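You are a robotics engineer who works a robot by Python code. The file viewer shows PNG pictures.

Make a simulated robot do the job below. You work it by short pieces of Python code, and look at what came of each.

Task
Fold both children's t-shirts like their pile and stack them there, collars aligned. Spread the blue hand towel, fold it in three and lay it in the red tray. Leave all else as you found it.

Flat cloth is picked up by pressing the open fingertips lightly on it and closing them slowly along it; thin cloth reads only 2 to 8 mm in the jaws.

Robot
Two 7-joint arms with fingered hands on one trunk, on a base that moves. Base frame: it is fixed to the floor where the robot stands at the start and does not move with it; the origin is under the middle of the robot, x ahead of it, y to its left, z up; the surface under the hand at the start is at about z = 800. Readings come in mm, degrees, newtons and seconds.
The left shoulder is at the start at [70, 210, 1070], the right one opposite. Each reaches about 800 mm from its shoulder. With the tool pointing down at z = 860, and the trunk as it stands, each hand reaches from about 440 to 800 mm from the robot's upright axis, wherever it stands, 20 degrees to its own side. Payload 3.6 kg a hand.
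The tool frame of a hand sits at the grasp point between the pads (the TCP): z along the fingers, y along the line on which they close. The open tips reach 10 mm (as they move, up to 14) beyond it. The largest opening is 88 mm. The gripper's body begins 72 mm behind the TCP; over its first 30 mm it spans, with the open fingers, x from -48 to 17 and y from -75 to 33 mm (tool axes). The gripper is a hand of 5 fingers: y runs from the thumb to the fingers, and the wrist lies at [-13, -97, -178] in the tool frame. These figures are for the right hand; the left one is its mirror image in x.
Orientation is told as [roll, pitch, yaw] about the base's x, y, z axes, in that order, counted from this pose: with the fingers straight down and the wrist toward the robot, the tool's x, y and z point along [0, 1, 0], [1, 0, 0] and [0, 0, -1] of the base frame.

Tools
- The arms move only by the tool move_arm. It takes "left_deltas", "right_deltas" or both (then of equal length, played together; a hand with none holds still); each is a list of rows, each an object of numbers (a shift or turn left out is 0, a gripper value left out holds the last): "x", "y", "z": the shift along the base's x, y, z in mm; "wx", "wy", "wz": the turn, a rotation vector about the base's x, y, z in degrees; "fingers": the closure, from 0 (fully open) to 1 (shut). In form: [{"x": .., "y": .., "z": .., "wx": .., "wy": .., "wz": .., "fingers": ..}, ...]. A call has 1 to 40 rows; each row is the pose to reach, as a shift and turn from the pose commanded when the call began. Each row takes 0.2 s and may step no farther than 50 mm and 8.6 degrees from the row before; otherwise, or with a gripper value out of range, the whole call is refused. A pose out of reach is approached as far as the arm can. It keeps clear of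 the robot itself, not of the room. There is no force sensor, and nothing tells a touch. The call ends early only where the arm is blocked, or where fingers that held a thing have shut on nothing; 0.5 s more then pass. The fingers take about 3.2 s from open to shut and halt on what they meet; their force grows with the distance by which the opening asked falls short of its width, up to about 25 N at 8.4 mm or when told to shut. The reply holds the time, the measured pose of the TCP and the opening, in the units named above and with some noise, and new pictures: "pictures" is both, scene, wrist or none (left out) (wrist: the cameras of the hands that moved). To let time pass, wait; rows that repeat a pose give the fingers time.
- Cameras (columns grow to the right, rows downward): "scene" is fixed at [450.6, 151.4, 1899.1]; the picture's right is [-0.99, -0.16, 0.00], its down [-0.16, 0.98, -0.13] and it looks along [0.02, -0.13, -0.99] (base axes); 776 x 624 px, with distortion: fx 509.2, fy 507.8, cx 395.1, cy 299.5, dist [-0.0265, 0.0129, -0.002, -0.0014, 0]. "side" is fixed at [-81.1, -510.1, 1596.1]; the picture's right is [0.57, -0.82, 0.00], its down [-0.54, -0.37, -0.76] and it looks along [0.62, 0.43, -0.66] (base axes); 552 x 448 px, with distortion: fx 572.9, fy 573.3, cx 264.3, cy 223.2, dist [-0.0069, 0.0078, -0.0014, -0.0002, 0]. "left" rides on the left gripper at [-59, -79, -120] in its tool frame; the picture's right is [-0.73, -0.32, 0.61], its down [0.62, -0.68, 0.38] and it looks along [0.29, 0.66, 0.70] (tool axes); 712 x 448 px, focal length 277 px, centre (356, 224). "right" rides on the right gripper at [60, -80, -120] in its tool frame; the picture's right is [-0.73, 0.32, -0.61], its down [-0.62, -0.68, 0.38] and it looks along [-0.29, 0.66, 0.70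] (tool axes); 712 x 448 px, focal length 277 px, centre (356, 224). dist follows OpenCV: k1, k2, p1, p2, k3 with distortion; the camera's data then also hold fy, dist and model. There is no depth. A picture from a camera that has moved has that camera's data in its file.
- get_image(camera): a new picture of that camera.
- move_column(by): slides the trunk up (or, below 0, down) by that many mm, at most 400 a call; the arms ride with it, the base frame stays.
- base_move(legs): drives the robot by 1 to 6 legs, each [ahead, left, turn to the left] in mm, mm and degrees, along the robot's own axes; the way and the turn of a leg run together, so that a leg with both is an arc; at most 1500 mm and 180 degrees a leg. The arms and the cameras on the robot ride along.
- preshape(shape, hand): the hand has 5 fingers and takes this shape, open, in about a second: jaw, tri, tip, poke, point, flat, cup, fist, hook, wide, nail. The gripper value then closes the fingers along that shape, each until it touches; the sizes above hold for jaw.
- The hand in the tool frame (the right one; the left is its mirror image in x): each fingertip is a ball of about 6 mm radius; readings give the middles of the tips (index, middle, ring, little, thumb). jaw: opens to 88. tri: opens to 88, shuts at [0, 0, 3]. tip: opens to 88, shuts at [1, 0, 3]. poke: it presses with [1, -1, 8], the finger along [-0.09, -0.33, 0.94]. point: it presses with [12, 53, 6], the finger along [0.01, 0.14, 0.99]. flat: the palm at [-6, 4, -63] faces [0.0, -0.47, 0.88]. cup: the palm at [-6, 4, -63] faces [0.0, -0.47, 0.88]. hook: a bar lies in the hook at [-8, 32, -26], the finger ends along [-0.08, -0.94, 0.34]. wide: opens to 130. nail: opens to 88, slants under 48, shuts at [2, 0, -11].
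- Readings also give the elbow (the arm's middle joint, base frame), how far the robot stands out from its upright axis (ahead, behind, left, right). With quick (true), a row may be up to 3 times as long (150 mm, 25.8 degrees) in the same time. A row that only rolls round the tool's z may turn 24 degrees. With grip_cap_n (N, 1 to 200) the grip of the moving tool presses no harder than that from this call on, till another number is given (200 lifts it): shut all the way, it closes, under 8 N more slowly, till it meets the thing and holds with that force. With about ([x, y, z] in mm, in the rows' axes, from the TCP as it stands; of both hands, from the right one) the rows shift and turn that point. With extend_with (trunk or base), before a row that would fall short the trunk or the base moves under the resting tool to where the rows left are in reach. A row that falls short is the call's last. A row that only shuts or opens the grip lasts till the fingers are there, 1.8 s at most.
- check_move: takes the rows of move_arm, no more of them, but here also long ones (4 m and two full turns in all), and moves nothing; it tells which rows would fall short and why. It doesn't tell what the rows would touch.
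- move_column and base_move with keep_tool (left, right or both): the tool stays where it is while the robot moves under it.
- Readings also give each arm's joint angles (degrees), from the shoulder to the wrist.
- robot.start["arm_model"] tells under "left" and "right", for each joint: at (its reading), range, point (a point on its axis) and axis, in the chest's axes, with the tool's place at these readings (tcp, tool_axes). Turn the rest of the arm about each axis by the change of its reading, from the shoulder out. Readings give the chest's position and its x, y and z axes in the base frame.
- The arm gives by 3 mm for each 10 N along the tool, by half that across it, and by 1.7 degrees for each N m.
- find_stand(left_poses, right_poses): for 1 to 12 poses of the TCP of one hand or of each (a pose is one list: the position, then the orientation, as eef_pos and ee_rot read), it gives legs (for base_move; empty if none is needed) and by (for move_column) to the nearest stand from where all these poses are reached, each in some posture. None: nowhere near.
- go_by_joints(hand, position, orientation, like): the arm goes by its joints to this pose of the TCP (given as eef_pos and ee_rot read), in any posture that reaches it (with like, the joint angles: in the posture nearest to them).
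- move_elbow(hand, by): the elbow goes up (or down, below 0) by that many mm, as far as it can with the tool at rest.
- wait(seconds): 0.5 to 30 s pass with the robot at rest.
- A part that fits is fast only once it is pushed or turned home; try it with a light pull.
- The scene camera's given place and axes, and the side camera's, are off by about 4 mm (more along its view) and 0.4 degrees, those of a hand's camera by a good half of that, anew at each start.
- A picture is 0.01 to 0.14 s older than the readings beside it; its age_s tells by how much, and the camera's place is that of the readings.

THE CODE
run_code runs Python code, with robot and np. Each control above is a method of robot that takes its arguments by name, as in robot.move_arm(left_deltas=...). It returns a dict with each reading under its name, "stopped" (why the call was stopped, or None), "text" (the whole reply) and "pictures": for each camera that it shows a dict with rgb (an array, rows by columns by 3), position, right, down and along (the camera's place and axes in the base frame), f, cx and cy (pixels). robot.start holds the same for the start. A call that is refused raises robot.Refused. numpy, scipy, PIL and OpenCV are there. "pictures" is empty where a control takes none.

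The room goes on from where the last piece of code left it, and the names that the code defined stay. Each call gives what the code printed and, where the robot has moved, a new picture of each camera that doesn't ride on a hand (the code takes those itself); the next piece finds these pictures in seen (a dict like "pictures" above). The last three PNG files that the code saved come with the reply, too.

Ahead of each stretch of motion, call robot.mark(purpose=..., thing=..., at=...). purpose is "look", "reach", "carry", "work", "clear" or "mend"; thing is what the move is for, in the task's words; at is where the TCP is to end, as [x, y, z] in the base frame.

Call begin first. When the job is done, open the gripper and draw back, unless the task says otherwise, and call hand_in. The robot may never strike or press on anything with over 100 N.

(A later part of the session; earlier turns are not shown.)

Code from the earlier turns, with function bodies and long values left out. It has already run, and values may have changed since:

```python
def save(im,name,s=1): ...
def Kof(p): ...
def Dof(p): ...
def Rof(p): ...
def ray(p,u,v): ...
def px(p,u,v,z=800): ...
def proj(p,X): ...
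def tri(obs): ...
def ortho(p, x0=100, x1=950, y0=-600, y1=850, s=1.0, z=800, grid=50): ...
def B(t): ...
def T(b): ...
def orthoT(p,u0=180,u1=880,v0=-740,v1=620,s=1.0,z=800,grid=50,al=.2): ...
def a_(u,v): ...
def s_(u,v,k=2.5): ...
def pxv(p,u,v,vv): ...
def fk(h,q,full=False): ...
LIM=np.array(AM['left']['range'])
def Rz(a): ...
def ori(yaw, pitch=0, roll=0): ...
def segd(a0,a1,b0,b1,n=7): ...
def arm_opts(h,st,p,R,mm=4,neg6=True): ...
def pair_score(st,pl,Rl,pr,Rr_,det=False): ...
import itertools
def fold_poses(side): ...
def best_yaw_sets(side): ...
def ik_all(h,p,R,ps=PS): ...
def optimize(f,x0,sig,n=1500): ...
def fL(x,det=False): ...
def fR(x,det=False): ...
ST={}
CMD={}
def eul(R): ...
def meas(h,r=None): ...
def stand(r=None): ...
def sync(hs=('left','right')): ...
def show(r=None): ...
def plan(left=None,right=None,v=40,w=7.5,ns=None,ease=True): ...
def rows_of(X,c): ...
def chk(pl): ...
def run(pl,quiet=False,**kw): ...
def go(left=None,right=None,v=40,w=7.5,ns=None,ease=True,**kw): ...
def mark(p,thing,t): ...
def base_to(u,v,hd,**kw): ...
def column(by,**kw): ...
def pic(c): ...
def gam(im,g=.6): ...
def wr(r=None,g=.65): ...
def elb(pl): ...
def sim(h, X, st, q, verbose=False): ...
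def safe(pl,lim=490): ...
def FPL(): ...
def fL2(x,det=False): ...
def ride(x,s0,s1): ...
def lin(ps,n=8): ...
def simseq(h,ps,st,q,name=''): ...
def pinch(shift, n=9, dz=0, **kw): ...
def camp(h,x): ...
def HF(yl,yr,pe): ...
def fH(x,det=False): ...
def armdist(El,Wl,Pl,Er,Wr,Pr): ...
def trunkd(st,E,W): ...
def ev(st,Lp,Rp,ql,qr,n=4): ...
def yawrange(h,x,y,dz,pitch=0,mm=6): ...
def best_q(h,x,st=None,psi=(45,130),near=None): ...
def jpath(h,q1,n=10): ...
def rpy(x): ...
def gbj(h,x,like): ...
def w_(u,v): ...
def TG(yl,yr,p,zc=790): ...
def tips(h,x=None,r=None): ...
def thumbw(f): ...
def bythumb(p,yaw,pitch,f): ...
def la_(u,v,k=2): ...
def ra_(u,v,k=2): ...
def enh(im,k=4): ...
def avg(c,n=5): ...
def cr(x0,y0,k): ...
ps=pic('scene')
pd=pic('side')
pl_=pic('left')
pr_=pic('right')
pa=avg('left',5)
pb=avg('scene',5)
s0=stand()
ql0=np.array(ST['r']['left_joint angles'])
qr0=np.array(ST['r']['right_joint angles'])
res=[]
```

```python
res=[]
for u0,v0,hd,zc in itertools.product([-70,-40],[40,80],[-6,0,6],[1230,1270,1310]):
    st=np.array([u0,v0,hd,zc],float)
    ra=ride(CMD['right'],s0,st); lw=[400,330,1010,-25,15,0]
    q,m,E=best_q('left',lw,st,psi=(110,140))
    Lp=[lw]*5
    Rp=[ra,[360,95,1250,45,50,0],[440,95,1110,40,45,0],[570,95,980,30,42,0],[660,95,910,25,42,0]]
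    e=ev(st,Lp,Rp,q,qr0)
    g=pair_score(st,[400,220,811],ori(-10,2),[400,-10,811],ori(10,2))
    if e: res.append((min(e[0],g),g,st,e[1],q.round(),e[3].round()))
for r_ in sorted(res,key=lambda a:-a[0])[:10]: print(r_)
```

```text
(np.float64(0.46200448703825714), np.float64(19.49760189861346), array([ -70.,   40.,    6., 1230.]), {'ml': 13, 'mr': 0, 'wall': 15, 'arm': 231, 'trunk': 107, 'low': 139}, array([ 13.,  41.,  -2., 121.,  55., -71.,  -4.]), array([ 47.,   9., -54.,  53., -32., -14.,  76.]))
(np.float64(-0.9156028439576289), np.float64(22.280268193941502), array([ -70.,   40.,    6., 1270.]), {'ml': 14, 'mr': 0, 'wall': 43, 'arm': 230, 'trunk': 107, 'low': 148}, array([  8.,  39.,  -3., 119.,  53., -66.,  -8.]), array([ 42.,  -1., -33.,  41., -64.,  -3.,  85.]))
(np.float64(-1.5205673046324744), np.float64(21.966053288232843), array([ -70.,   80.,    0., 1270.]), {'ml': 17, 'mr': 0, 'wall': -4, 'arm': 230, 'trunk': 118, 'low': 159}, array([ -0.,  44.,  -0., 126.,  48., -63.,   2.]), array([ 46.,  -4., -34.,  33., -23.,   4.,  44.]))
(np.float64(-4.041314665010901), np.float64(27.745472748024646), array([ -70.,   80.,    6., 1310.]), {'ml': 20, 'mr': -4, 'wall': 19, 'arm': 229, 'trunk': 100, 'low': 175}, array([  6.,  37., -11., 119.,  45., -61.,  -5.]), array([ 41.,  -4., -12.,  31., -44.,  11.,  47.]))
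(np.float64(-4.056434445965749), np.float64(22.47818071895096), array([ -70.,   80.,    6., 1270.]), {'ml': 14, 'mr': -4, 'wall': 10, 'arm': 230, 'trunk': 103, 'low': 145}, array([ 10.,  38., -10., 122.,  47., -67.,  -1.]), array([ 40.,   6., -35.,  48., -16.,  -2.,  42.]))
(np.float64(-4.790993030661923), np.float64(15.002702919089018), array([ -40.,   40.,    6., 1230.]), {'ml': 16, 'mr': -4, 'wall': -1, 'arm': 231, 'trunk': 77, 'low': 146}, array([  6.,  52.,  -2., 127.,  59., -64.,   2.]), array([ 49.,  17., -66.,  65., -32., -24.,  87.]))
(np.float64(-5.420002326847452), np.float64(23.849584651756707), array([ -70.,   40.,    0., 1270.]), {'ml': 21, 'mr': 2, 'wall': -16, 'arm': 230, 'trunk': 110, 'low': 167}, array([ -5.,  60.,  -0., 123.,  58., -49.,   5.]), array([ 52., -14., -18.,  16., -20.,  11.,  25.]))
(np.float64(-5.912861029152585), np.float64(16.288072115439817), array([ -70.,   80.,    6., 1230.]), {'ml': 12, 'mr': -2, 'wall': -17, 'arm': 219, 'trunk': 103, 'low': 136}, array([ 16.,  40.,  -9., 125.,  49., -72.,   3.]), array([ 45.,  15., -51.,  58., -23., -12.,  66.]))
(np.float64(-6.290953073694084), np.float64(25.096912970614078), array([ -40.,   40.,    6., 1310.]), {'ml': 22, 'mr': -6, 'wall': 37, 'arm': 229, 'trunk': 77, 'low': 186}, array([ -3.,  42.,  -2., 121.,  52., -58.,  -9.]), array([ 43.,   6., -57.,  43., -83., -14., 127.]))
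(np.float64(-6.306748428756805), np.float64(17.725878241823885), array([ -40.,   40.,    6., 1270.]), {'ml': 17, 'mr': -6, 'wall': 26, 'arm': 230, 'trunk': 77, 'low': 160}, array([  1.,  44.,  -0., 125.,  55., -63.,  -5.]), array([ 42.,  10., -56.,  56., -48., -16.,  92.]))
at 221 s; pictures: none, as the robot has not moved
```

```python
res=[]
for u0,v0,hd,zc,pe,ye in itertools.product([-70,-40],[40,70],[0,6],[1230,1280],[10,22],[25,45]):
    st=np.array([u0,v0,hd,zc],float)
    ra=ride(CMD['right'],s0,st); lw=[410,310,1010,-20,15,0]
    q,m,E=best_q('left',lw,st,psi=(110,145))
    Lp=[lw]*5
    Rp=[ra,[370,90,1250,45,45,0],[440,90,1110,45,30,0],[560,90,985,ye,pe+3,0],[640,90,920,ye,pe,0]]
    e=ev(st,Lp,Rp,q,qr0)
    g=pair_score(st,[400,220,811],ori(-10,2),[400,-10,811],ori(10,2))
    if e: res.append((round(min(e[0],g),1),round(g),st,pe,ye,e[1],q.round(),e[3].round()))
for r_ in sorted(res,key=lambda a:-a[0])[:10]: print(r_)
```

```text
(np.float64(6.3), 25, array([ -70.,   40.,    0., 1280.]), 22, 25, {'ml': 20, 'mr': 6, 'wall': 18, 'arm': 206, 'trunk': 131, 'low': 186}, array([ -1.,  49.,  -2., 124.,  45., -58.,   9.]), array([ 59.,  -1., -69.,  37.,  26., -21.,  33.]))
(np.float64(3.9), 24, array([ -70.,   70.,    0., 1280.]), 10, 25, {'ml': 14, 'mr': 3, 'wall': 30, 'arm': 206, 'trunk': 130, 'low': 149}, array([  2.,  38.,  -2., 126.,  39., -66.,   6.]), array([ 64.,  -3., -67.,  29.,  49., -31.,  10.]))
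(np.float64(3.9), 24, array([ -70.,   70.,    0., 1280.]), 22, 25, {'ml': 14, 'mr': 3, 'wall': 30, 'arm': 206, 'trunk': 130, 'low': 149}, array([  2.,  38.,  -2., 126.,  39., -66.,   6.]), array([ 53.,   2., -56.,  44.,  26., -24.,  20.]))
(np.float64(3.9), 24, array([ -70.,   70.,    0., 1280.]), 22, 45, {'ml': 14, 'mr': 3, 'wall': 30, 'arm': 206, 'trunk': 130, 'low': 149}, array([  2.,  38.,  -2., 126.,  39., -66.,   6.]), array([ 60.,  -3., -47.,  21.,  91., -29., -62.]))
(np.float64(3.6), 19, array([ -70.,   40.,    6., 1230.]), 10, 25, {'ml': 12, 'mr': 3, 'wall': 20, 'arm': 207, 'trunk': 119, 'low': 138}, array([ 16.,  40.,  -8., 123.,  47., -72.,   5.]), array([ 63.,   9., -64.,  51.,  39., -44.,  25.]))
(np.float64(3.6), 19, array([ -70.,   40.,    6., 1230.]), 10, 45, {'ml': 12, 'mr': 3, 'wall': 20, 'arm': 207, 'trunk': 119, 'low': 138}, array([ 16.,  40.,  -8., 123.,  47., -72.,   5.]), array([ 66.,   8., -63.,  40.,  70., -40., -18.]))
(np.float64(3.6), 19, array([ -70.,   40.,    6., 1230.]), 22, 25, {'ml': 12, 'mr': 3, 'wall': 20, 'arm': 207, 'trunk': 119, 'low': 138}, array([ 16.,  40.,  -8., 123.,  47., -72.,   5.]), array([ 57.,  14., -65.,  61.,  22., -35.,  39.]))
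(np.float64(3.6), 19, array([ -70.,   40.,    6., 1230.]), 22, 45, {'ml': 12, 'mr': 3, 'wall': 20, 'arm': 207, 'trunk': 119, 'low': 138}, array([ 16.,  40.,  -8., 123.,  47., -72.,   5.]), array([ 60.,  14., -62.,  50.,  72., -28., -19.]))
(np.float64(2.4), 19, array([ -70.,   40.,    0., 1230.]), 10, 25, {'ml': 16, 'mr': 8, 'wall': 7, 'arm': 207, 'trunk': 131, 'low': 154}, array([  5.,  52.,  -1., 127.,  50., -65.,  12.]), array([ 67.,  -4., -67.,  35.,  45., -39.,  17.]))
(np.float64(2.4), 19, array([ -70.,   40.,    0., 1230.]), 22, 25, {'ml': 16, 'mr': 8, 'wall': 7, 'arm': 207, 'trunk': 131, 'low': 154}, array([  5.,  52.,  -1., 127.,  50., -65.,  12.]), array([ 61.,   4., -68.,  49.,  27., -30.,  34.]))
at 221 s; pictures: none, as the robot has not moved
```

```python
S1=np.array([-70,40,0,1280.]); lw=np.array([410,310,1010,-20,15,0,.6])
xl=ride(lw,S1,s0); print(xl.round())
q1,m,E=best_q('left',xl,s0,psi=(125,150)); print(q1.round(),m,E.round())
jpath('left',q1)
print(ST['r']['left_fingertips'])
```

```text
[ 392.  115. 1131.  -26.   15.    0.    1.]
[ -1.  49.  -2. 124.  45. -58.   9.] 20.17368206001582 [  26.  325. 1198.]
   [ 404.  125. 1229.] [-45.  25.  -0.] elb [  51.  398. 1402.]
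   [ 400.  101. 1222.] [-52.  21.   3.] elb [  71.  392. 1403.]
   [ 396.   76. 1214.] [-57.  18.   5.] elb [  91.  385. 1396.]
   [ 392.   51. 1206.] [-60.  16.   6.] elb [ 108.  377. 1381.]
   [ 389.   29. 1199.] [-63.  16.   7.] elb [ 121.  368. 1360.]
   [ 388.   13. 1194.] [-63.  16.   7.] elb [ 126.  359. 1333.]
   [ 389.    5. 1188.] [-60.  17.   6.] elb [ 124.  351. 1303.]
   [ 393.   10. 1181.] [-55.  18.   5.] elb [ 113.  344. 1273.]
   [ 397.   29. 1170.] [-47.  18.   3.] elb [  92.  337. 1243.]
   [ 399.   64. 1153.] [-38.  18.   1.] elb [  63.  331. 1217.]
   [ 392.  116. 1131.] [-26.  15.   0.] elb [  26.  325. 1198.]
[[-5.2, 32.1, 4.5], [9.4, 31.9, 2.1], [23.2, 32.4, -0.2], [35.2, 31.3, -8.1], [-0.2, -32.0, 3.4]]
at 221 s; pictures: none, as the robot has not moved
```

```python
mark('carry','orange t-shirt',ride(CMD['right'],s0,S1))
r=robot.move_elbow(hand='left',by=-190.); ST['r']=r; show()
E=T(np.array(r['left_elbow'])) if 'left_elbow' in r else None
print(E)
```

```text
t 223.7 stopped None stand [-113.1 -104.    -5.9 1398.3]
  left [ 410.1  130.5 1227.4  -44.9   25.    -0.2] err [-0.9  0.2  0.4] gap 53.5 q [ 80  88 -90 118 107 -22 -24] elb [  51.  401. 1392.]
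  right [ 420.1 -129.4 1437.7   45.1   54.9    0.2] err [-0.4  0.4  0.9] gap 5.7 q [ 68  38 -52 119  42 -36  37] elb [ 165. -509. 1320.]
[  51.2316508   401.17367555 1392.        ]
at 224 s; pictures: scene, side
```

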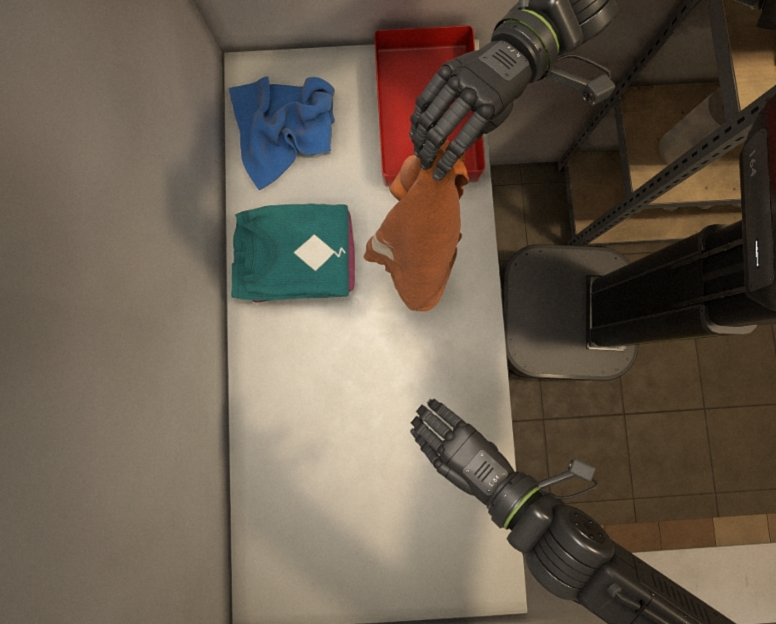

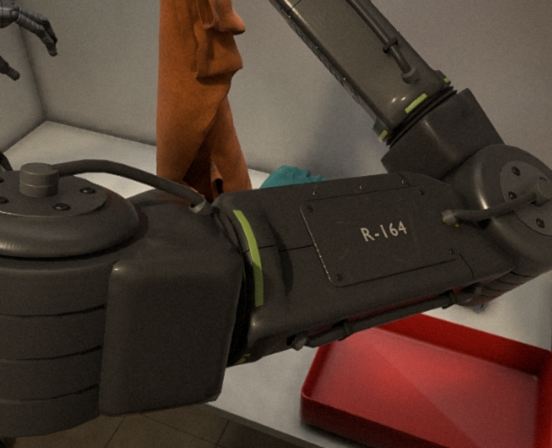

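```python
print(r['text'][:500]); sync(); s0=stand(); xl=ride(lw,S1,s0)
q1,m,E=best_q('left',xl,s0,psi=(125,150)); print(q1.round(),m,E.round())
jpath('left',q1)
```

```text
time: 223.7
left_eef_pos: [373.6, 213.6, 1227.4]
left_ee_rot: [-0.2, -25.0, -32.8]
left_finger_gap: 53.5
left_shape: wide
left_fingertips: [[-5.2, 32.1, 4.5], [9.4, 31.9, 2.1], [23.2, 32.4, -0.2], [35.2, 31.3, -8.1], [-0.2, -32.0, 3.4]]
left_joint angles: [80.5, 87.5, -89.7, 117.8, 106.6, -21.6, -24.0]
left_elbow: [-34.0, 403.0, 1392.0]
left hand out of reach, approached as far as the arm can: row 1
right_eef_pos: [437.9, -38.5, 1437.7]
right_ee_rot: [0.2, -54.9, 57.2]
right_finger_gap: 5.7
righ
[ -1.  49.  -2. 124.  45. -58.   9.] 20.17368206001582 [  26.  325. 1195.]
   [ 404.  125. 1230.] [-45.  25.   0.] elb [  49.  398. 1391.]
   [ 400.  100. 1221.] [-50.  22.   2.] elb [  67.  393. 1384.]
   [ 396.   77. 1212.] [-54.  20.   3.] elb [  83.  387. 1371.]
   [ 393.   57. 1203.] [-57.  19.   4.] elb [  95.  380. 1353.]
   [ 391.   42. 1195.] [-58.  18.   4.] elb [ 103.  372. 1333.]
   [ 391.   32. 1188.] [-57.  18.   4.] elb [ 105.  364. 1309.]
   [ 392.   30. 1181.] [-54.  18.   4.] elb [ 101.  356. 1284.]
   [ 395.   36. 1172.] [-50.  19.   3.] elb [  91.  348. 1259.]
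   [ 397.   52. 1161.] [-43.  18.   2.] elb [  75.  341. 1235.]
   [ 397.   79. 1147.] [-35.  17.   1.] elb [  53.  333. 1213.]
   [ 392.  116. 1128.] [-26.  15.   0.] elb [  26.  325. 1195.]
at 224 s; pictures: none, as the robot has not moved
```

```python
lw=np.array([410,325,1010,-20,15,0,.6]); xl=ride(lw,S1,s0)
q1,m,E=best_q('left',xl,s0,psi=(128,150)); print(q1.round(),m,E.round())
mark('reach','orange t-shirt',xl)
gbj('left',xl,q1)
E=T(np.array(ST['r']['left_elbow'])); s0=stand(); print('elbow after ride',ride(np.r_[E,0,0,0],s0,S1).round())
if ride(np.r_[E,0,0,0],s0,S1)[1]<492:
    mark('carry','orange t-shirt',ride(CMD['right'],s0,np.r_[S1[:3],s0[3]]))
    base_to(*S1[:3]); column(S1[3]-stand()[3])
```

```text
[ 180.  152. -169.  123.   44.  -73.  -11.] -21.590448909362806 [  22.  247. 1132.]
t 225.7 stopped None stand [-113.1 -104.    -5.9 1399.9]
  left [ 393.2  130.2 1128.1  -26.    15.     0.1] err [-0.4  0.  -0.2] gap 53.5 q [ 103   80 -130  124   25  -26   64] elb [  84.  392. 1398.]
  right [ 420.2 -129.7 1437.7   45.1   54.9    0.2] err [ 0.1 -0.2  0. ] gap 5.7 q [ 68  38 -52 119  42 -35  38] elb [ 165. -510. 1322.]
elbow after ride [  75.  554. 1278.    6.    0.    0.]
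at 226 s; pictures: scene, side
```

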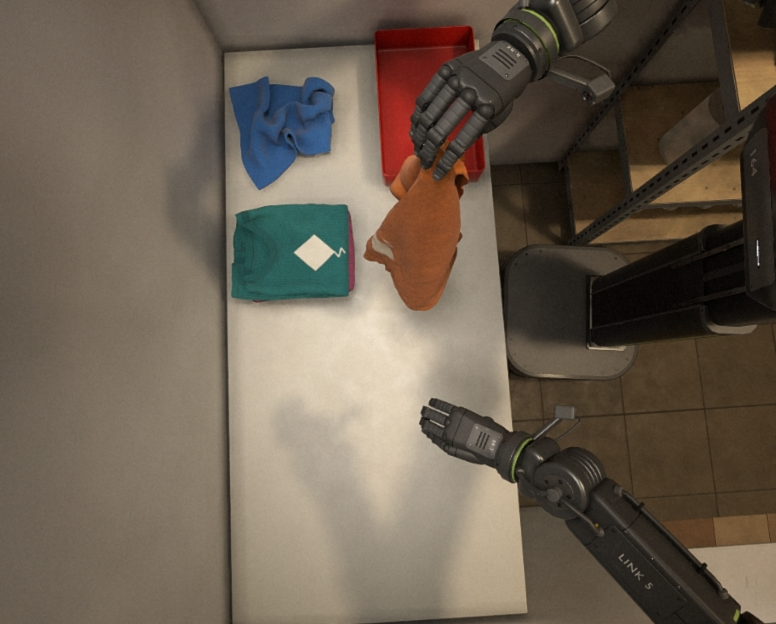

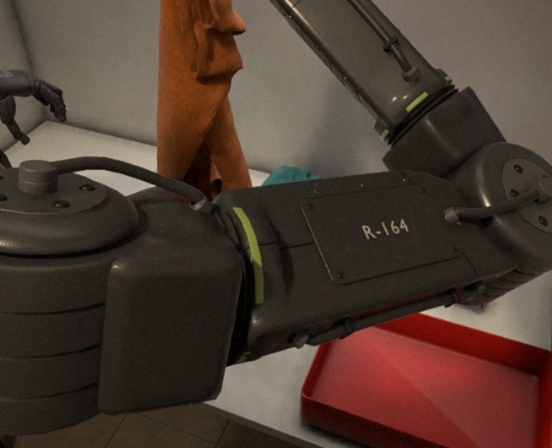

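```python
def near_q(h,x,qn,st=None):
    st=stand() if st is None else st; Rb=Rz(st[2]); o=np.array([st[0],st[1],st[3]])
    Q,EL,W,m,PP=ik_all(h,Rb.T@(np.array(x[:3])-o),Rb.T@ori(*x[3:6])); E=EL@Rb.T+o
    i=(((Q-qn)**2).sum(1)+np.where(m<3,1e6,0)).argmin(); return Q[i],m[i],E[i],PP[i]
s0=stand(); lw=np.array([440,325,1010,-15,12,0,.6]); xl=ride(lw,S1,s0); print(xl.round())
q1,m,E,ps_=near_q('left',xl,np.array([2,46,-8,120,42,-58,9])); print(q1.round(),m,E.round(),ps_, ride(np.r_[E,0,0,0],s0,S1).round())
jpath('left',q1)
```

```text
[ 423.  127. 1130.  -21.   12.    0.    1.]
[  9.  49.  -9. 118.  43. -61.  14.] 19.597770803358955 [  58.  322. 1204.] 126.0 [  57.  481. 1084.    6.    0.    0.]
   [ 387.  124. 1131.] [-26.  15.   0.] elb [  81.  389. 1398.]
   [ 401.  107. 1139.] [-30.  16.   4.] elb [  98.  382. 1392.]
   [ 413.   87. 1147.] [-33.  16.   7.] elb [ 114.  374. 1381.]
   [ 422.   67. 1154.] [-35.  17.   9.] elb [ 126.  366. 1365.]
   [ 429.   49. 1160.] [-37.  17.   9.] elb [ 133.  358. 1345.]
   [ 434.   38. 1164.] [-37.  18.   9.] elb [ 136.  350. 1322.]
   [ 437.   35. 1166.] [-35.  18.   8.] elb [ 133.  343. 1297.]
   [ 440.   41. 1165.] [-33.  18.   6.] elb [ 124.  337. 1271.]
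   [ 439.   59. 1159.] [-30.  17.   4.] elb [ 108.  331. 1246.]
   [ 435.   88. 1147.] [-26.  15.   2.] elb [  86.  326. 1223.]
   [ 423.  128. 1130.] [-21.  12.   0.] elb [  58.  322. 1204.]
at 226 s; pictures: none, as the robot has not moved
```

```python
mark('reach','orange t-shirt',xl)
gbj('left',xl,q1)
E=T(np.array(ST['r']['left_elbow'])); s0=stand(); Ea=ride(np.r_[E,0,0,0],s0,S1); print('elbow after ride',Ea.round())
if Ea[1]<492:
    mark('carry','orange t-shirt',ride(CMD['right'],s0,S1))
    base_to(*S1[:3]); column(S1[3]-stand()[3])
```

```text
t 228.7 stopped None stand [-113.1 -104.    -5.9 1398.8]
  left [ 423.4  127.1 1129.7  -21.2   12.    -0.2] err [-0.  -0.  -0.2] gap 53.5 q [  8  50  -9 119  43 -62  15] elb [  59.  327. 1204.]
  right [ 420.2 -129.9 1437.7   45.1   54.9    0.2] err [ 0.1 -0.4  0. ] gap 5.7 q [ 69  38 -52 119  42 -35  38] elb [ 165. -510. 1322.]
elbow after ride [  57.  486. 1085.    6.    0.    0.]
t 231.0 stopped None stand [ -70.7   46.8    0.1 1398.8]
  left [ 439.4  331.3 1130.1  -14.6   11.9   -0.1] err [0. 0. 0.] gap 53.5 q [  8  50  -9 120  42 -62  15] elb [  55.  491. 1204.]
  right [ 463.6   74.9 1437.9   51.1   55.     0.2] err [0. 0. 0.] gap 5.7 q [ 69  38 -52 119  42 -35  38] elb [ 250. -330. 1322.]
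t 233.5 stopped None stand [ -70.7   46.8    0.1 1279.5]
  left [ 440.   332.1 1011.8  -14.6   11.9   -0.1] err [0. 0. 0.] gap 53.5 q [  8  50  -9 120  43 -62  16] elb [  56.  492. 1085.]
  right [ 463.8   76.5 1319.9   51.1   54.9    0.2] err [0. 0. 0.] gap 5.7 q [ 69  38 -52 119  42 -35  38] elb [ 251. -329. 1204.]
at 234 s; pictures: scene, side
```

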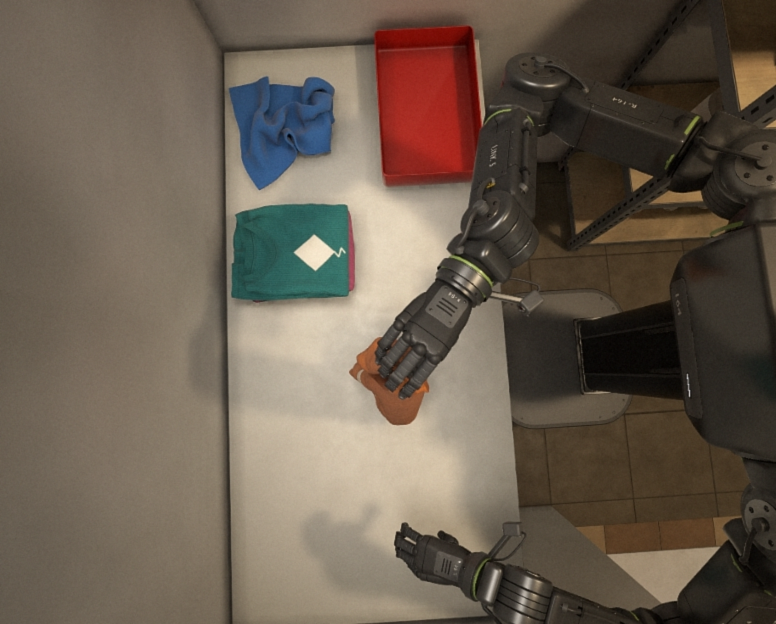

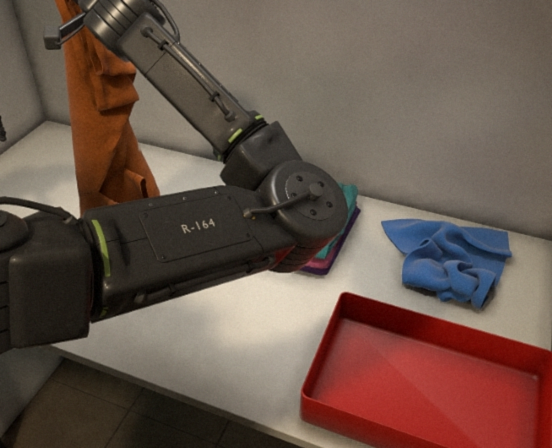

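```python
pa=avg('left',4); save(gam(pa['rgb']),'a.png',1.7)
pb=avg('scene',4); save(gam(pb['rgb'][310:440,330:460]),'c.png',6)
pl=plan(right=[[385,90,1265,45,45,0,1],[395,90,1195,43,38,0,1],[460,90,1100,38,30,0,1],[560,90,1000,28,24,0,1],[640,90,930,22,20,0,1]],v=35)
safe(pl)
```

```text
right margin 9.0 elbow v -321.0 -136.0 z 1114.0 wrist u/v 504.0 -81.0 21.0 q [ 59.   0. -69.  41.  24. -27.  37.]
check: 17 rows; every row is in reach
at 238 s; pictures: scene, side, a.png, c.png
```

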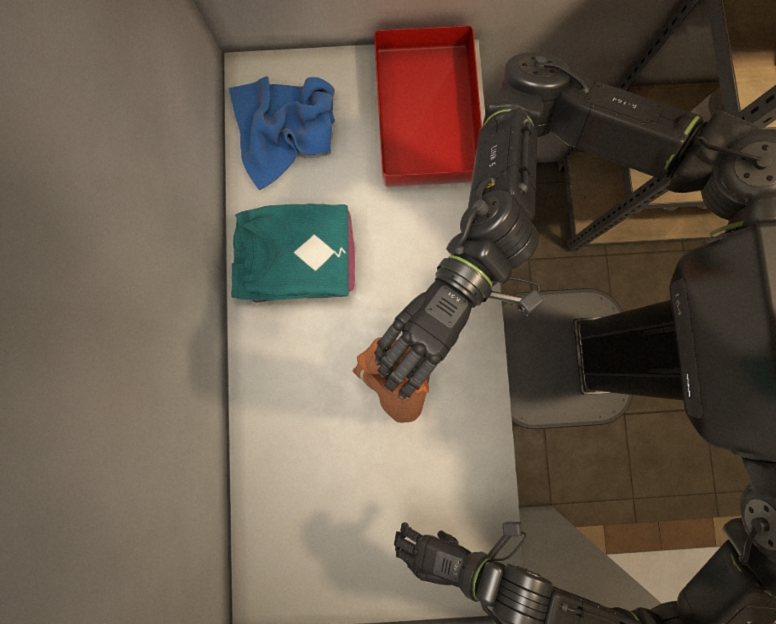

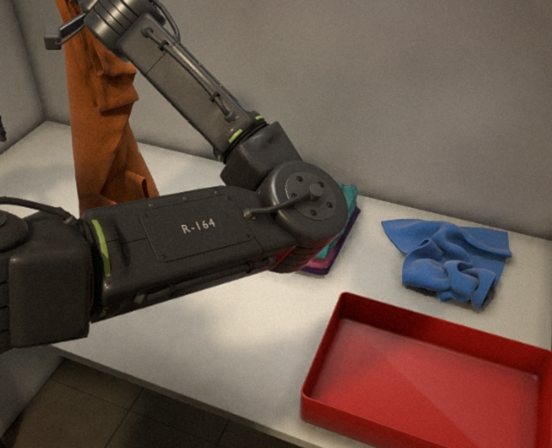

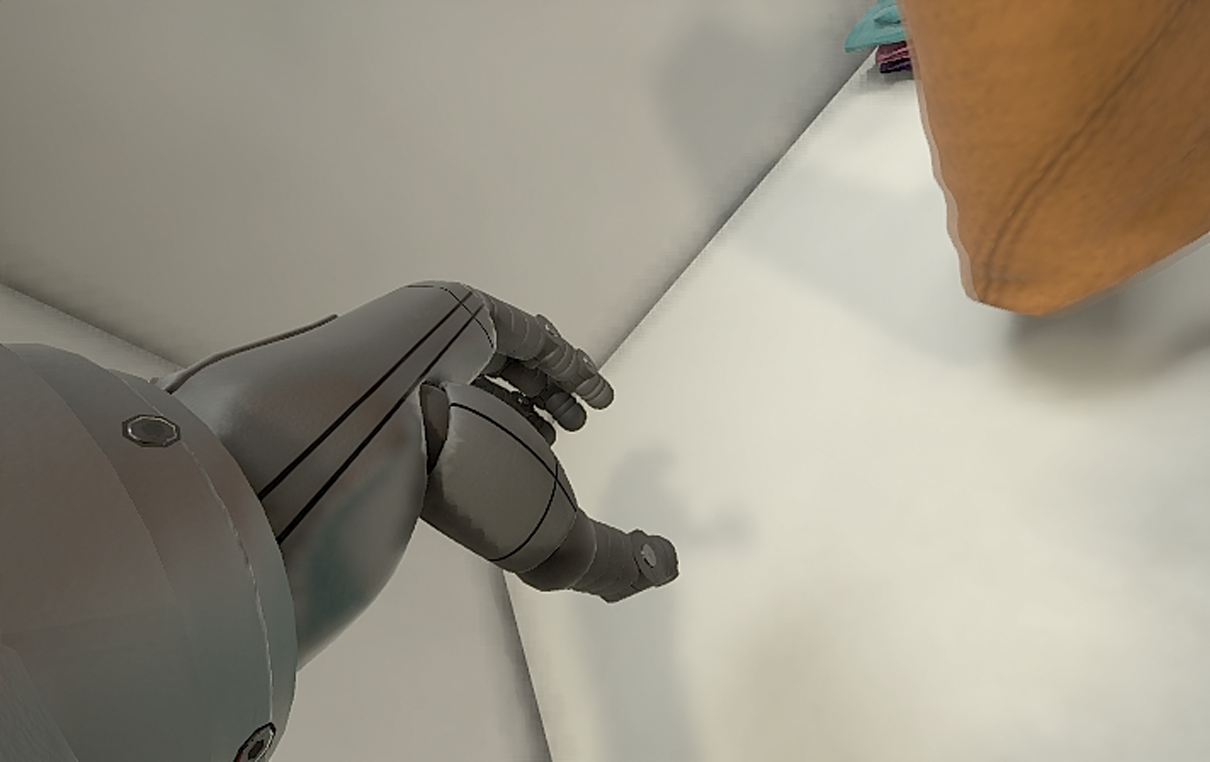

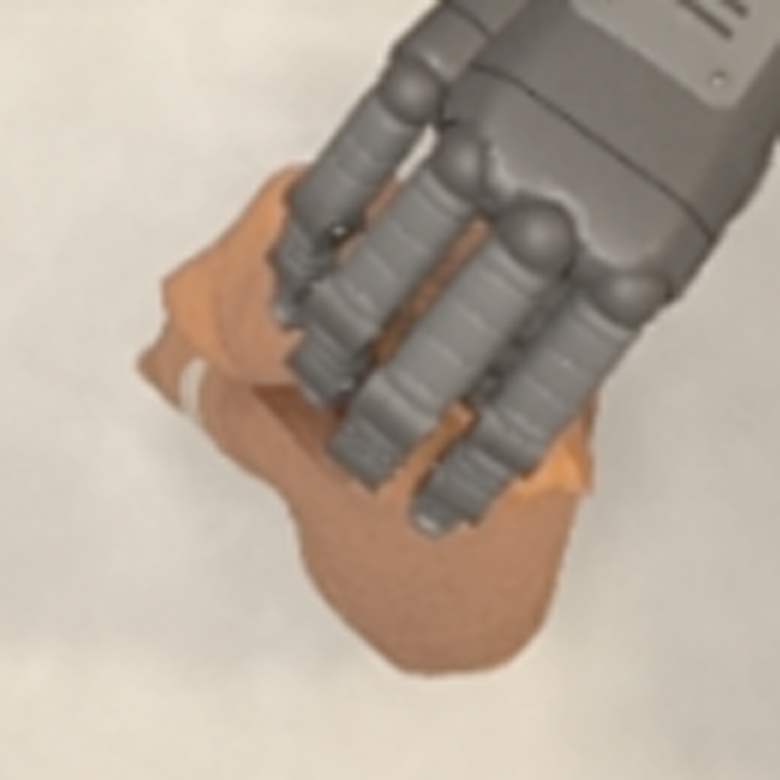

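```python
s0=stand(); ql0=np.array(ST['r']['left_joint angles']); qr0=np.array(ST['r']['right_joint angles'])
for u0 in (-150,-170):
    st=np.array([u0,45,0,s0[3]]); ra=ride(CMD['right'],s0,st); la=ride(CMD['left'],s0,st)
    Rp=[ra,[335,95,1262,50,50,0],[345,95,1205,46,44,0],[405,95,1125,40,35,0],[490,95,1040,32,28,0],[560,95,975,25,24,0]]
    print(ev(st,[la]*6,Rp,ql0,qr0))
```

```text
(np.float64(4.435298478685051), {'ml': 19, 'mr': 16, 'wall': 13, 'arm': 207, 'trunk': 167, 'low': 194}, array([  9.287992  ,  49.59028776,  -9.08859165, 117.55528333,  43.15794043, -61.86774269,  14.30101768]), array([ 60.27917291,   4.76483016, -67.80556068,  51.71307246,  23.45393722, -29.62966901,  37.07815091]))
(np.float64(4.435298478685051), {'ml': 19, 'mr': 17, 'wall': 13, 'arm': 215, 'trunk': 168, 'low': 194}, array([  9.287992  ,  49.59028776,  -9.08859165, 117.55528333,  43.15794043, -61.86774269,  14.30101768]), array([ 62.93366748,   0.16952926, -67.38777947,  40.32401814,  30.55740807, -24.55199318,  29.26178656]))
at 238 s; pictures: none, as the robot has not moved
```

```python
mark('carry','orange t-shirt',[550,95,985])
base_to(-155,42,0)
pl=plan(right=[[335,95,1262,50,50,0,1],[345,95,1205,46,44,0,1],[405,95,1125,40,35,0,1],[490,95,1040,32,28,0,1],[555,95,980,25,24,0,1]],v=32)
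if safe(pl): r=run(pl)
ps=avg('scene',3); save(orthoT(ps,200,800,-200,450,1.8),'a.png'); save(gam(pic('left')['rgb']),'b.png',1.5)
```

```text
t 240.2 stopped None stand [-149.9   44.3    0.6 1279.8]
  left [ 357.8  326.7 1010.5  -14.6   11.9   -0.1] err [0. 0. 0.] gap 53.5 q [  8  50  -9 120  43 -62  15] elb [ -27.  486. 1085.]
  right [ 382.5   70.9 1318.7   51.1   54.9    0.3] err [0. 0. 0.] gap 5.5 q [ 69  38 -52 119  42 -35  38] elb [ 169. -335. 1204.]
right margin 16.0 elbow v -325.0 -171.0 z 1126.0 wrist u/v 415.0 -86.0 16.0 q [ 60.   7. -67.  56.  22. -32.  39.]
check: 15 rows; every row is in reach
t 245.3 stopped None stand [-149.9   44.3    0.6 1280.6]
  left [ 356.9  327.2 1010.8  -14.6   11.9   -0.1] err [-0.9  0.4  0.3] gap 53.5 q [  8  50  -9 120  42 -62  16] elb [ -28.  487. 1086.]
  right [554.   95.3 980.6  25.3  23.8  -0.2] err [-1.   0.3  0.6] gap 3.7 q [ 58   7 -66  58  20 -34  38] elb [ 189. -176. 1130.]
at 247 s; pictures: scene, side, a.png, b.png
```

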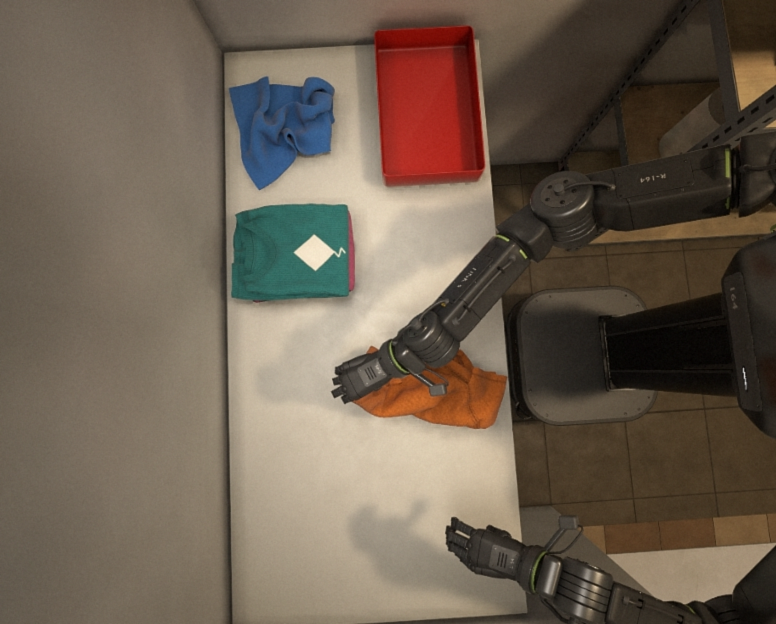

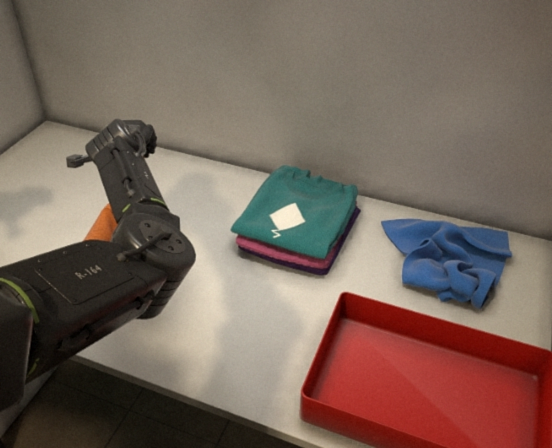

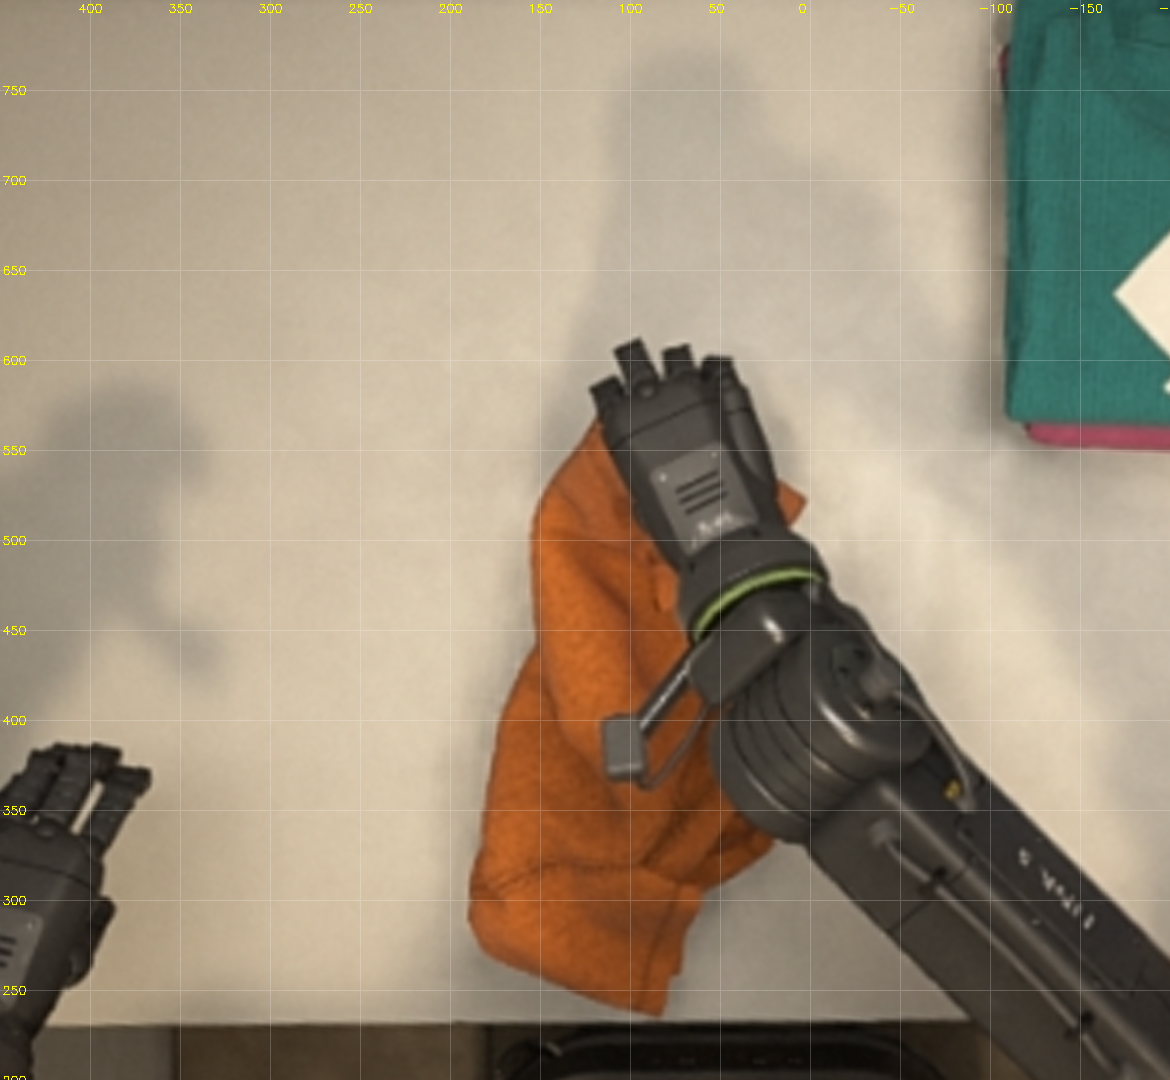

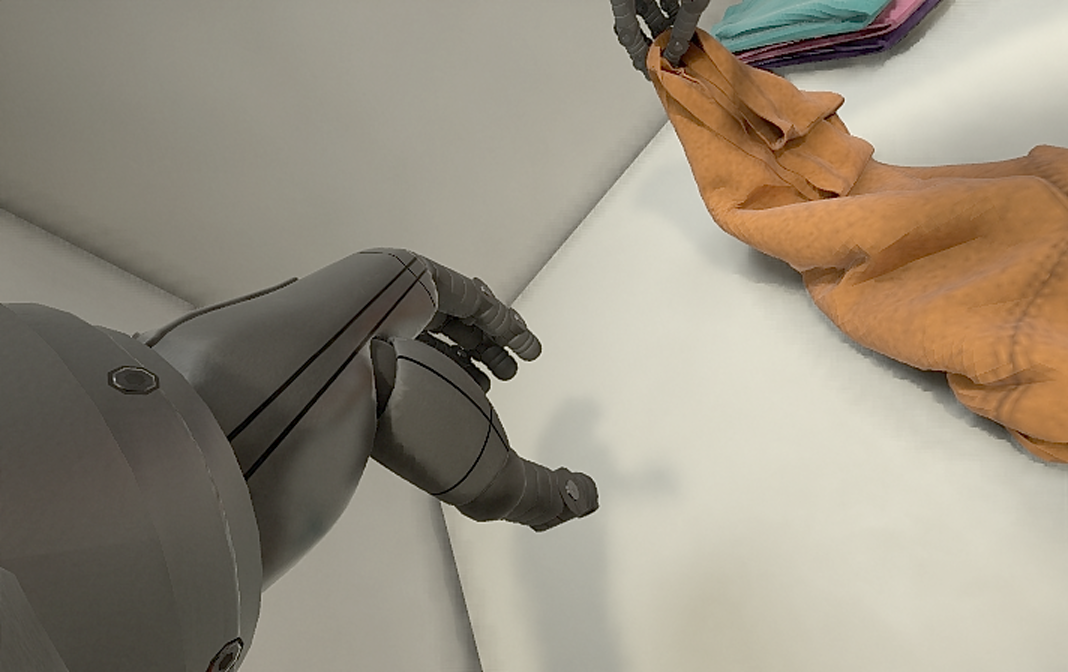

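```python
pl=plan(right=[[585,85,935,22,24,0,1],[595,75,895,20,26,0,1],[595,73,888,20,26,0,.68],[575,50,960,18,22,0,.62],[470,-60,1020,18,14,0,.62],[370,-150,1010,25,8,0,.62]],v=38)
if safe(pl):
    mark('clear','orange t-shirt',[370,-150,1010]); r=run(pl)
ps=avg('scene',3); save(orthoT(ps,200,800,-200,450,1.8),'a.png'); wr()
```

```text
right model: out of reach
check: 19 rows; right hand would fall short: row 3, 4, 5, 6, 7, 8 (row 3: the arm is stretched; short by 15.0 mm and 1.0 degrees; another posture of the arm reaches the last pose; with extend_with the robot looks for a place from which the rows are in reach)
at 247 s; pictures: scene, side, a.png, w.png
```

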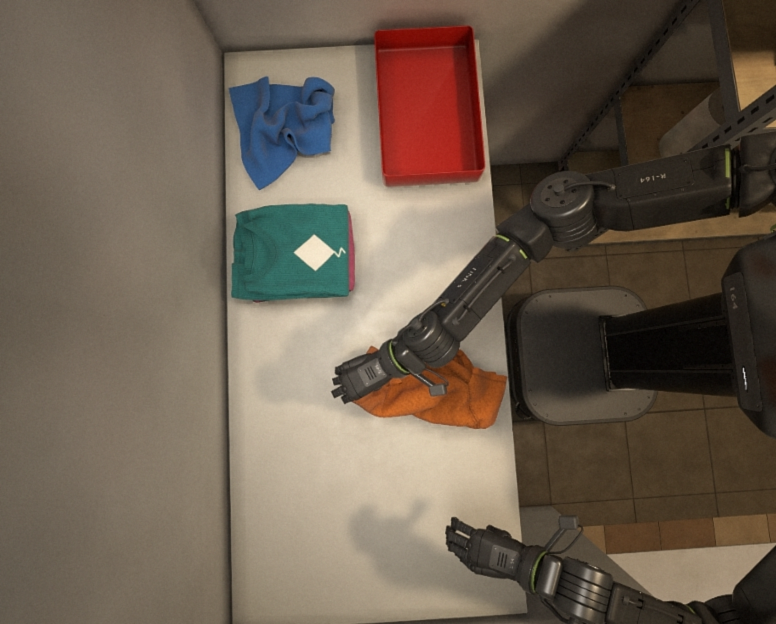

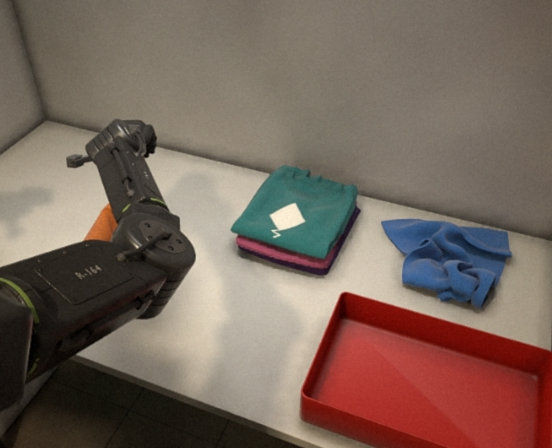

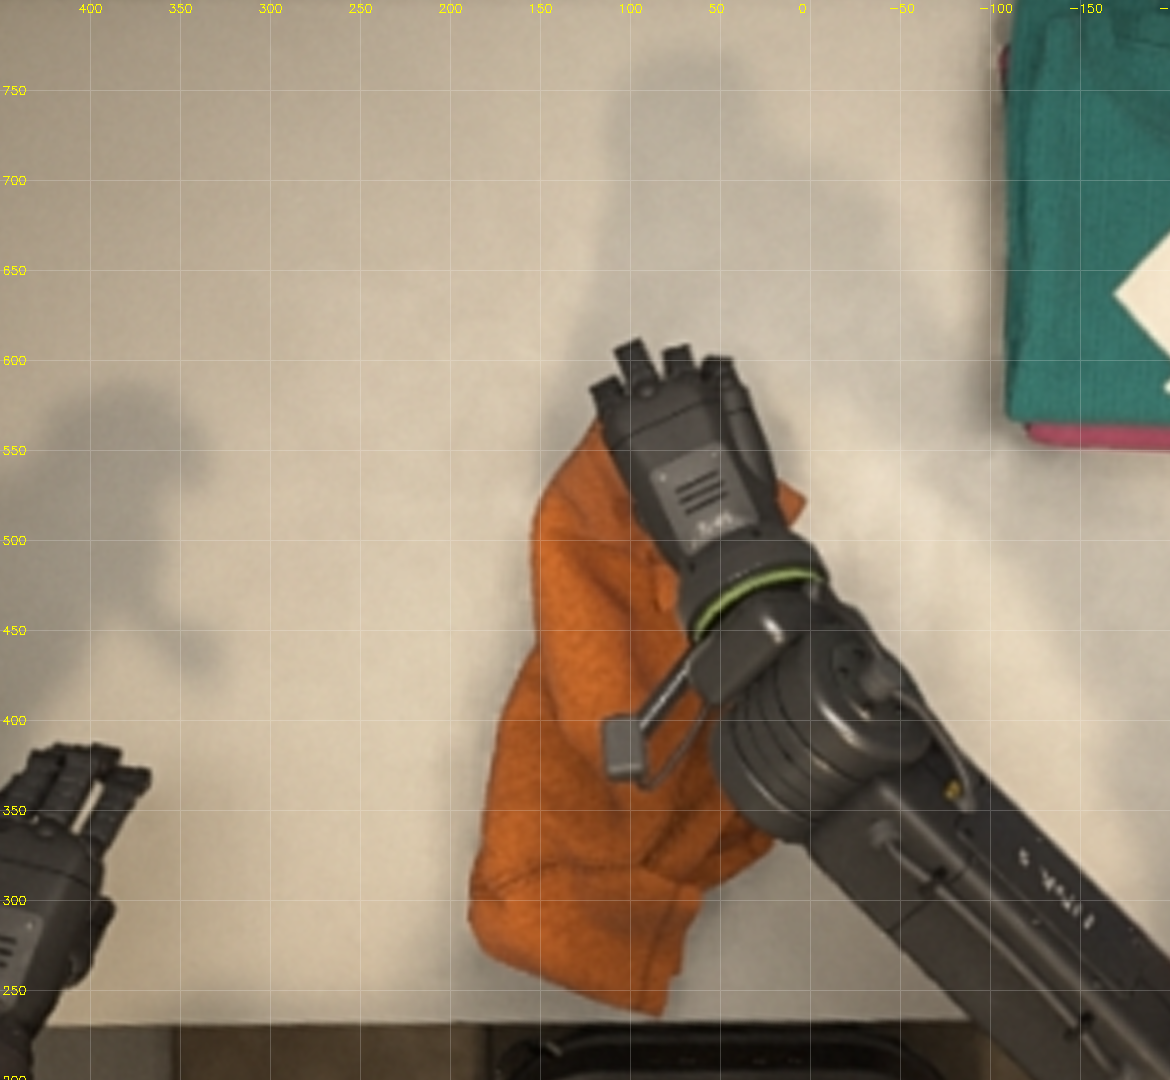

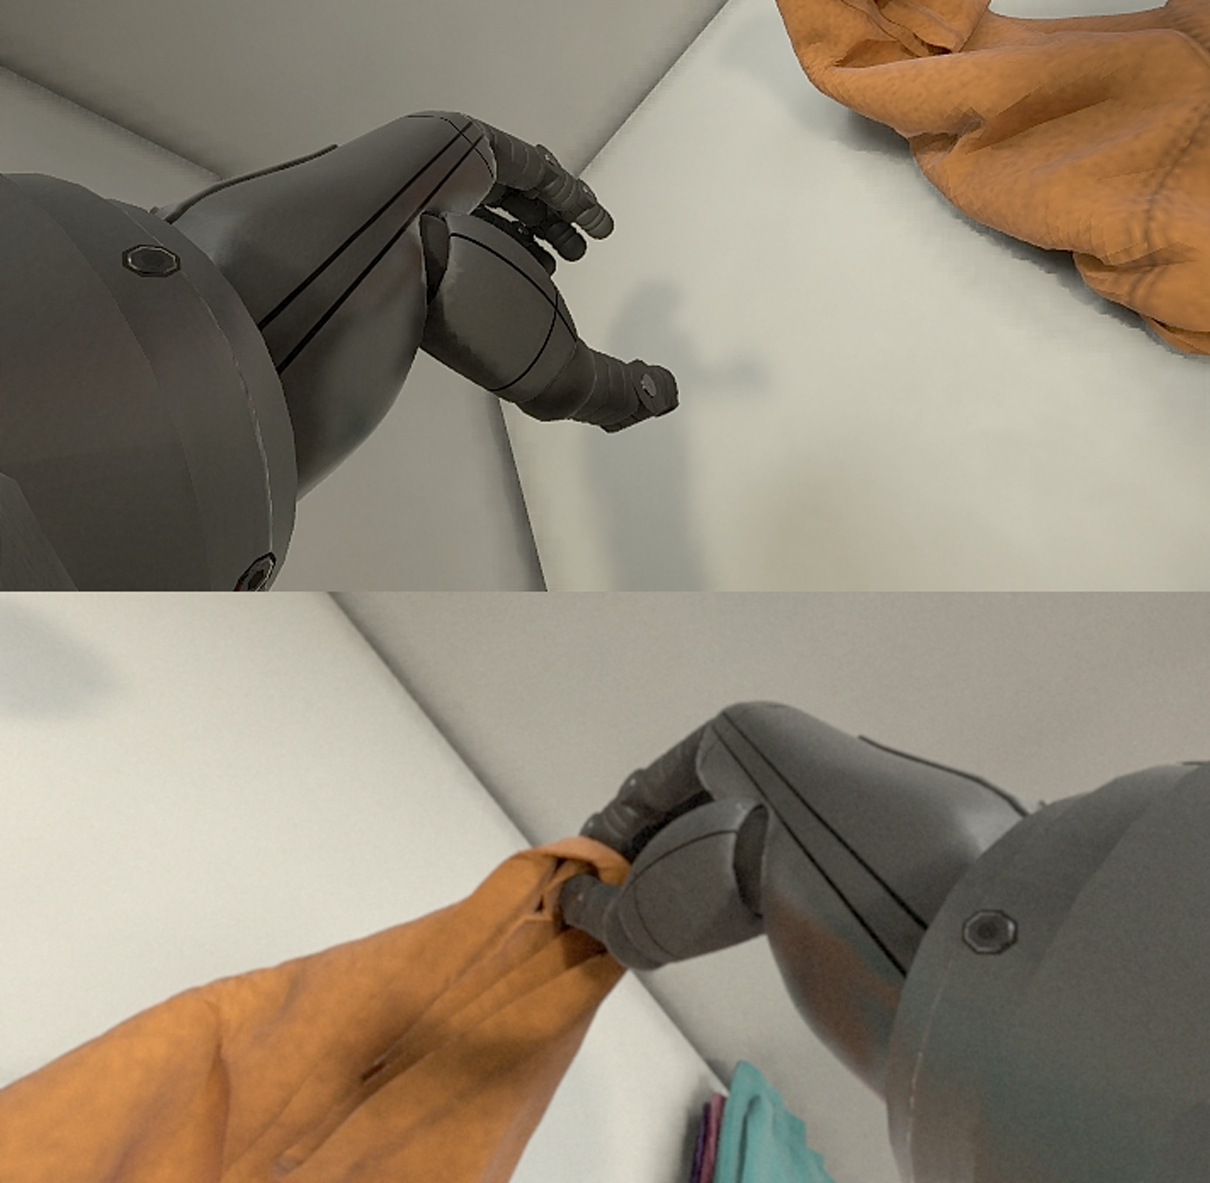

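```python
pl=plan(left=[[320,250,975,-14,8,0,.62],[268,135,905,-12,3,0,.66]],v=40)
st=stand(); print(ev(st,[CMD['left'],[268,135,905,-12,3,0],[258,105,812,-12,2,0]],[CMD['right']]*3,ST['r']['left_joint angles'],ST['r']['right_joint angles']))
if safe(pl):
    mark('reach','orange t-shirt',[268,135,905]); r=run(pl)
pL=avg('left',3); save(gam(pL['rgb'],.8),'b.png',1.8); pS=avg('scene',3); save(orthoT(pS,200,600,-100,300,2.5),'a.png')
```

```text
(np.float64(2.612936623733958), {'ml': 2, 'mr': 26, 'wall': 14, 'arm': 163, 'trunk': 46, 'low': 103}, array([  6.03723029,  23.102558  , -48.08326394, 107.57481508,  -5.68959431, -63.82588899,  43.22319037]), array([ 59.6507661 ,   6.84997582, -67.51514006,  55.76578906,  21.93930239, -31.81206794,  38.93135409]))
left margin 4.0 elbow v 388.0 483.0 z 1010.0 wrist u/v 228.0 169.0 355.0 q [ 10.  29. -43. 123.   4. -77.  40.]
check: 7 rows; every row is in reach
t 249.0 stopped None stand [-149.9   44.3    0.6 1280.6]
  left [266.6 134.5 905.5 -11.9   3.2   0.1] err [-1.4 -0.5  0.5] gap 43.8 q [  4  24 -37 125   1 -78  33] elb [-39. 364. 996.]
  right [554.   95.1 980.8  25.3  23.8  -0.2] err [-1.   0.1  0.8] gap 3.7 q [ 58   7 -66  58  20 -34  38] elb [ 191. -175. 1130.]
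at 249 s; pictures: scene, side, b.png, a.png
```

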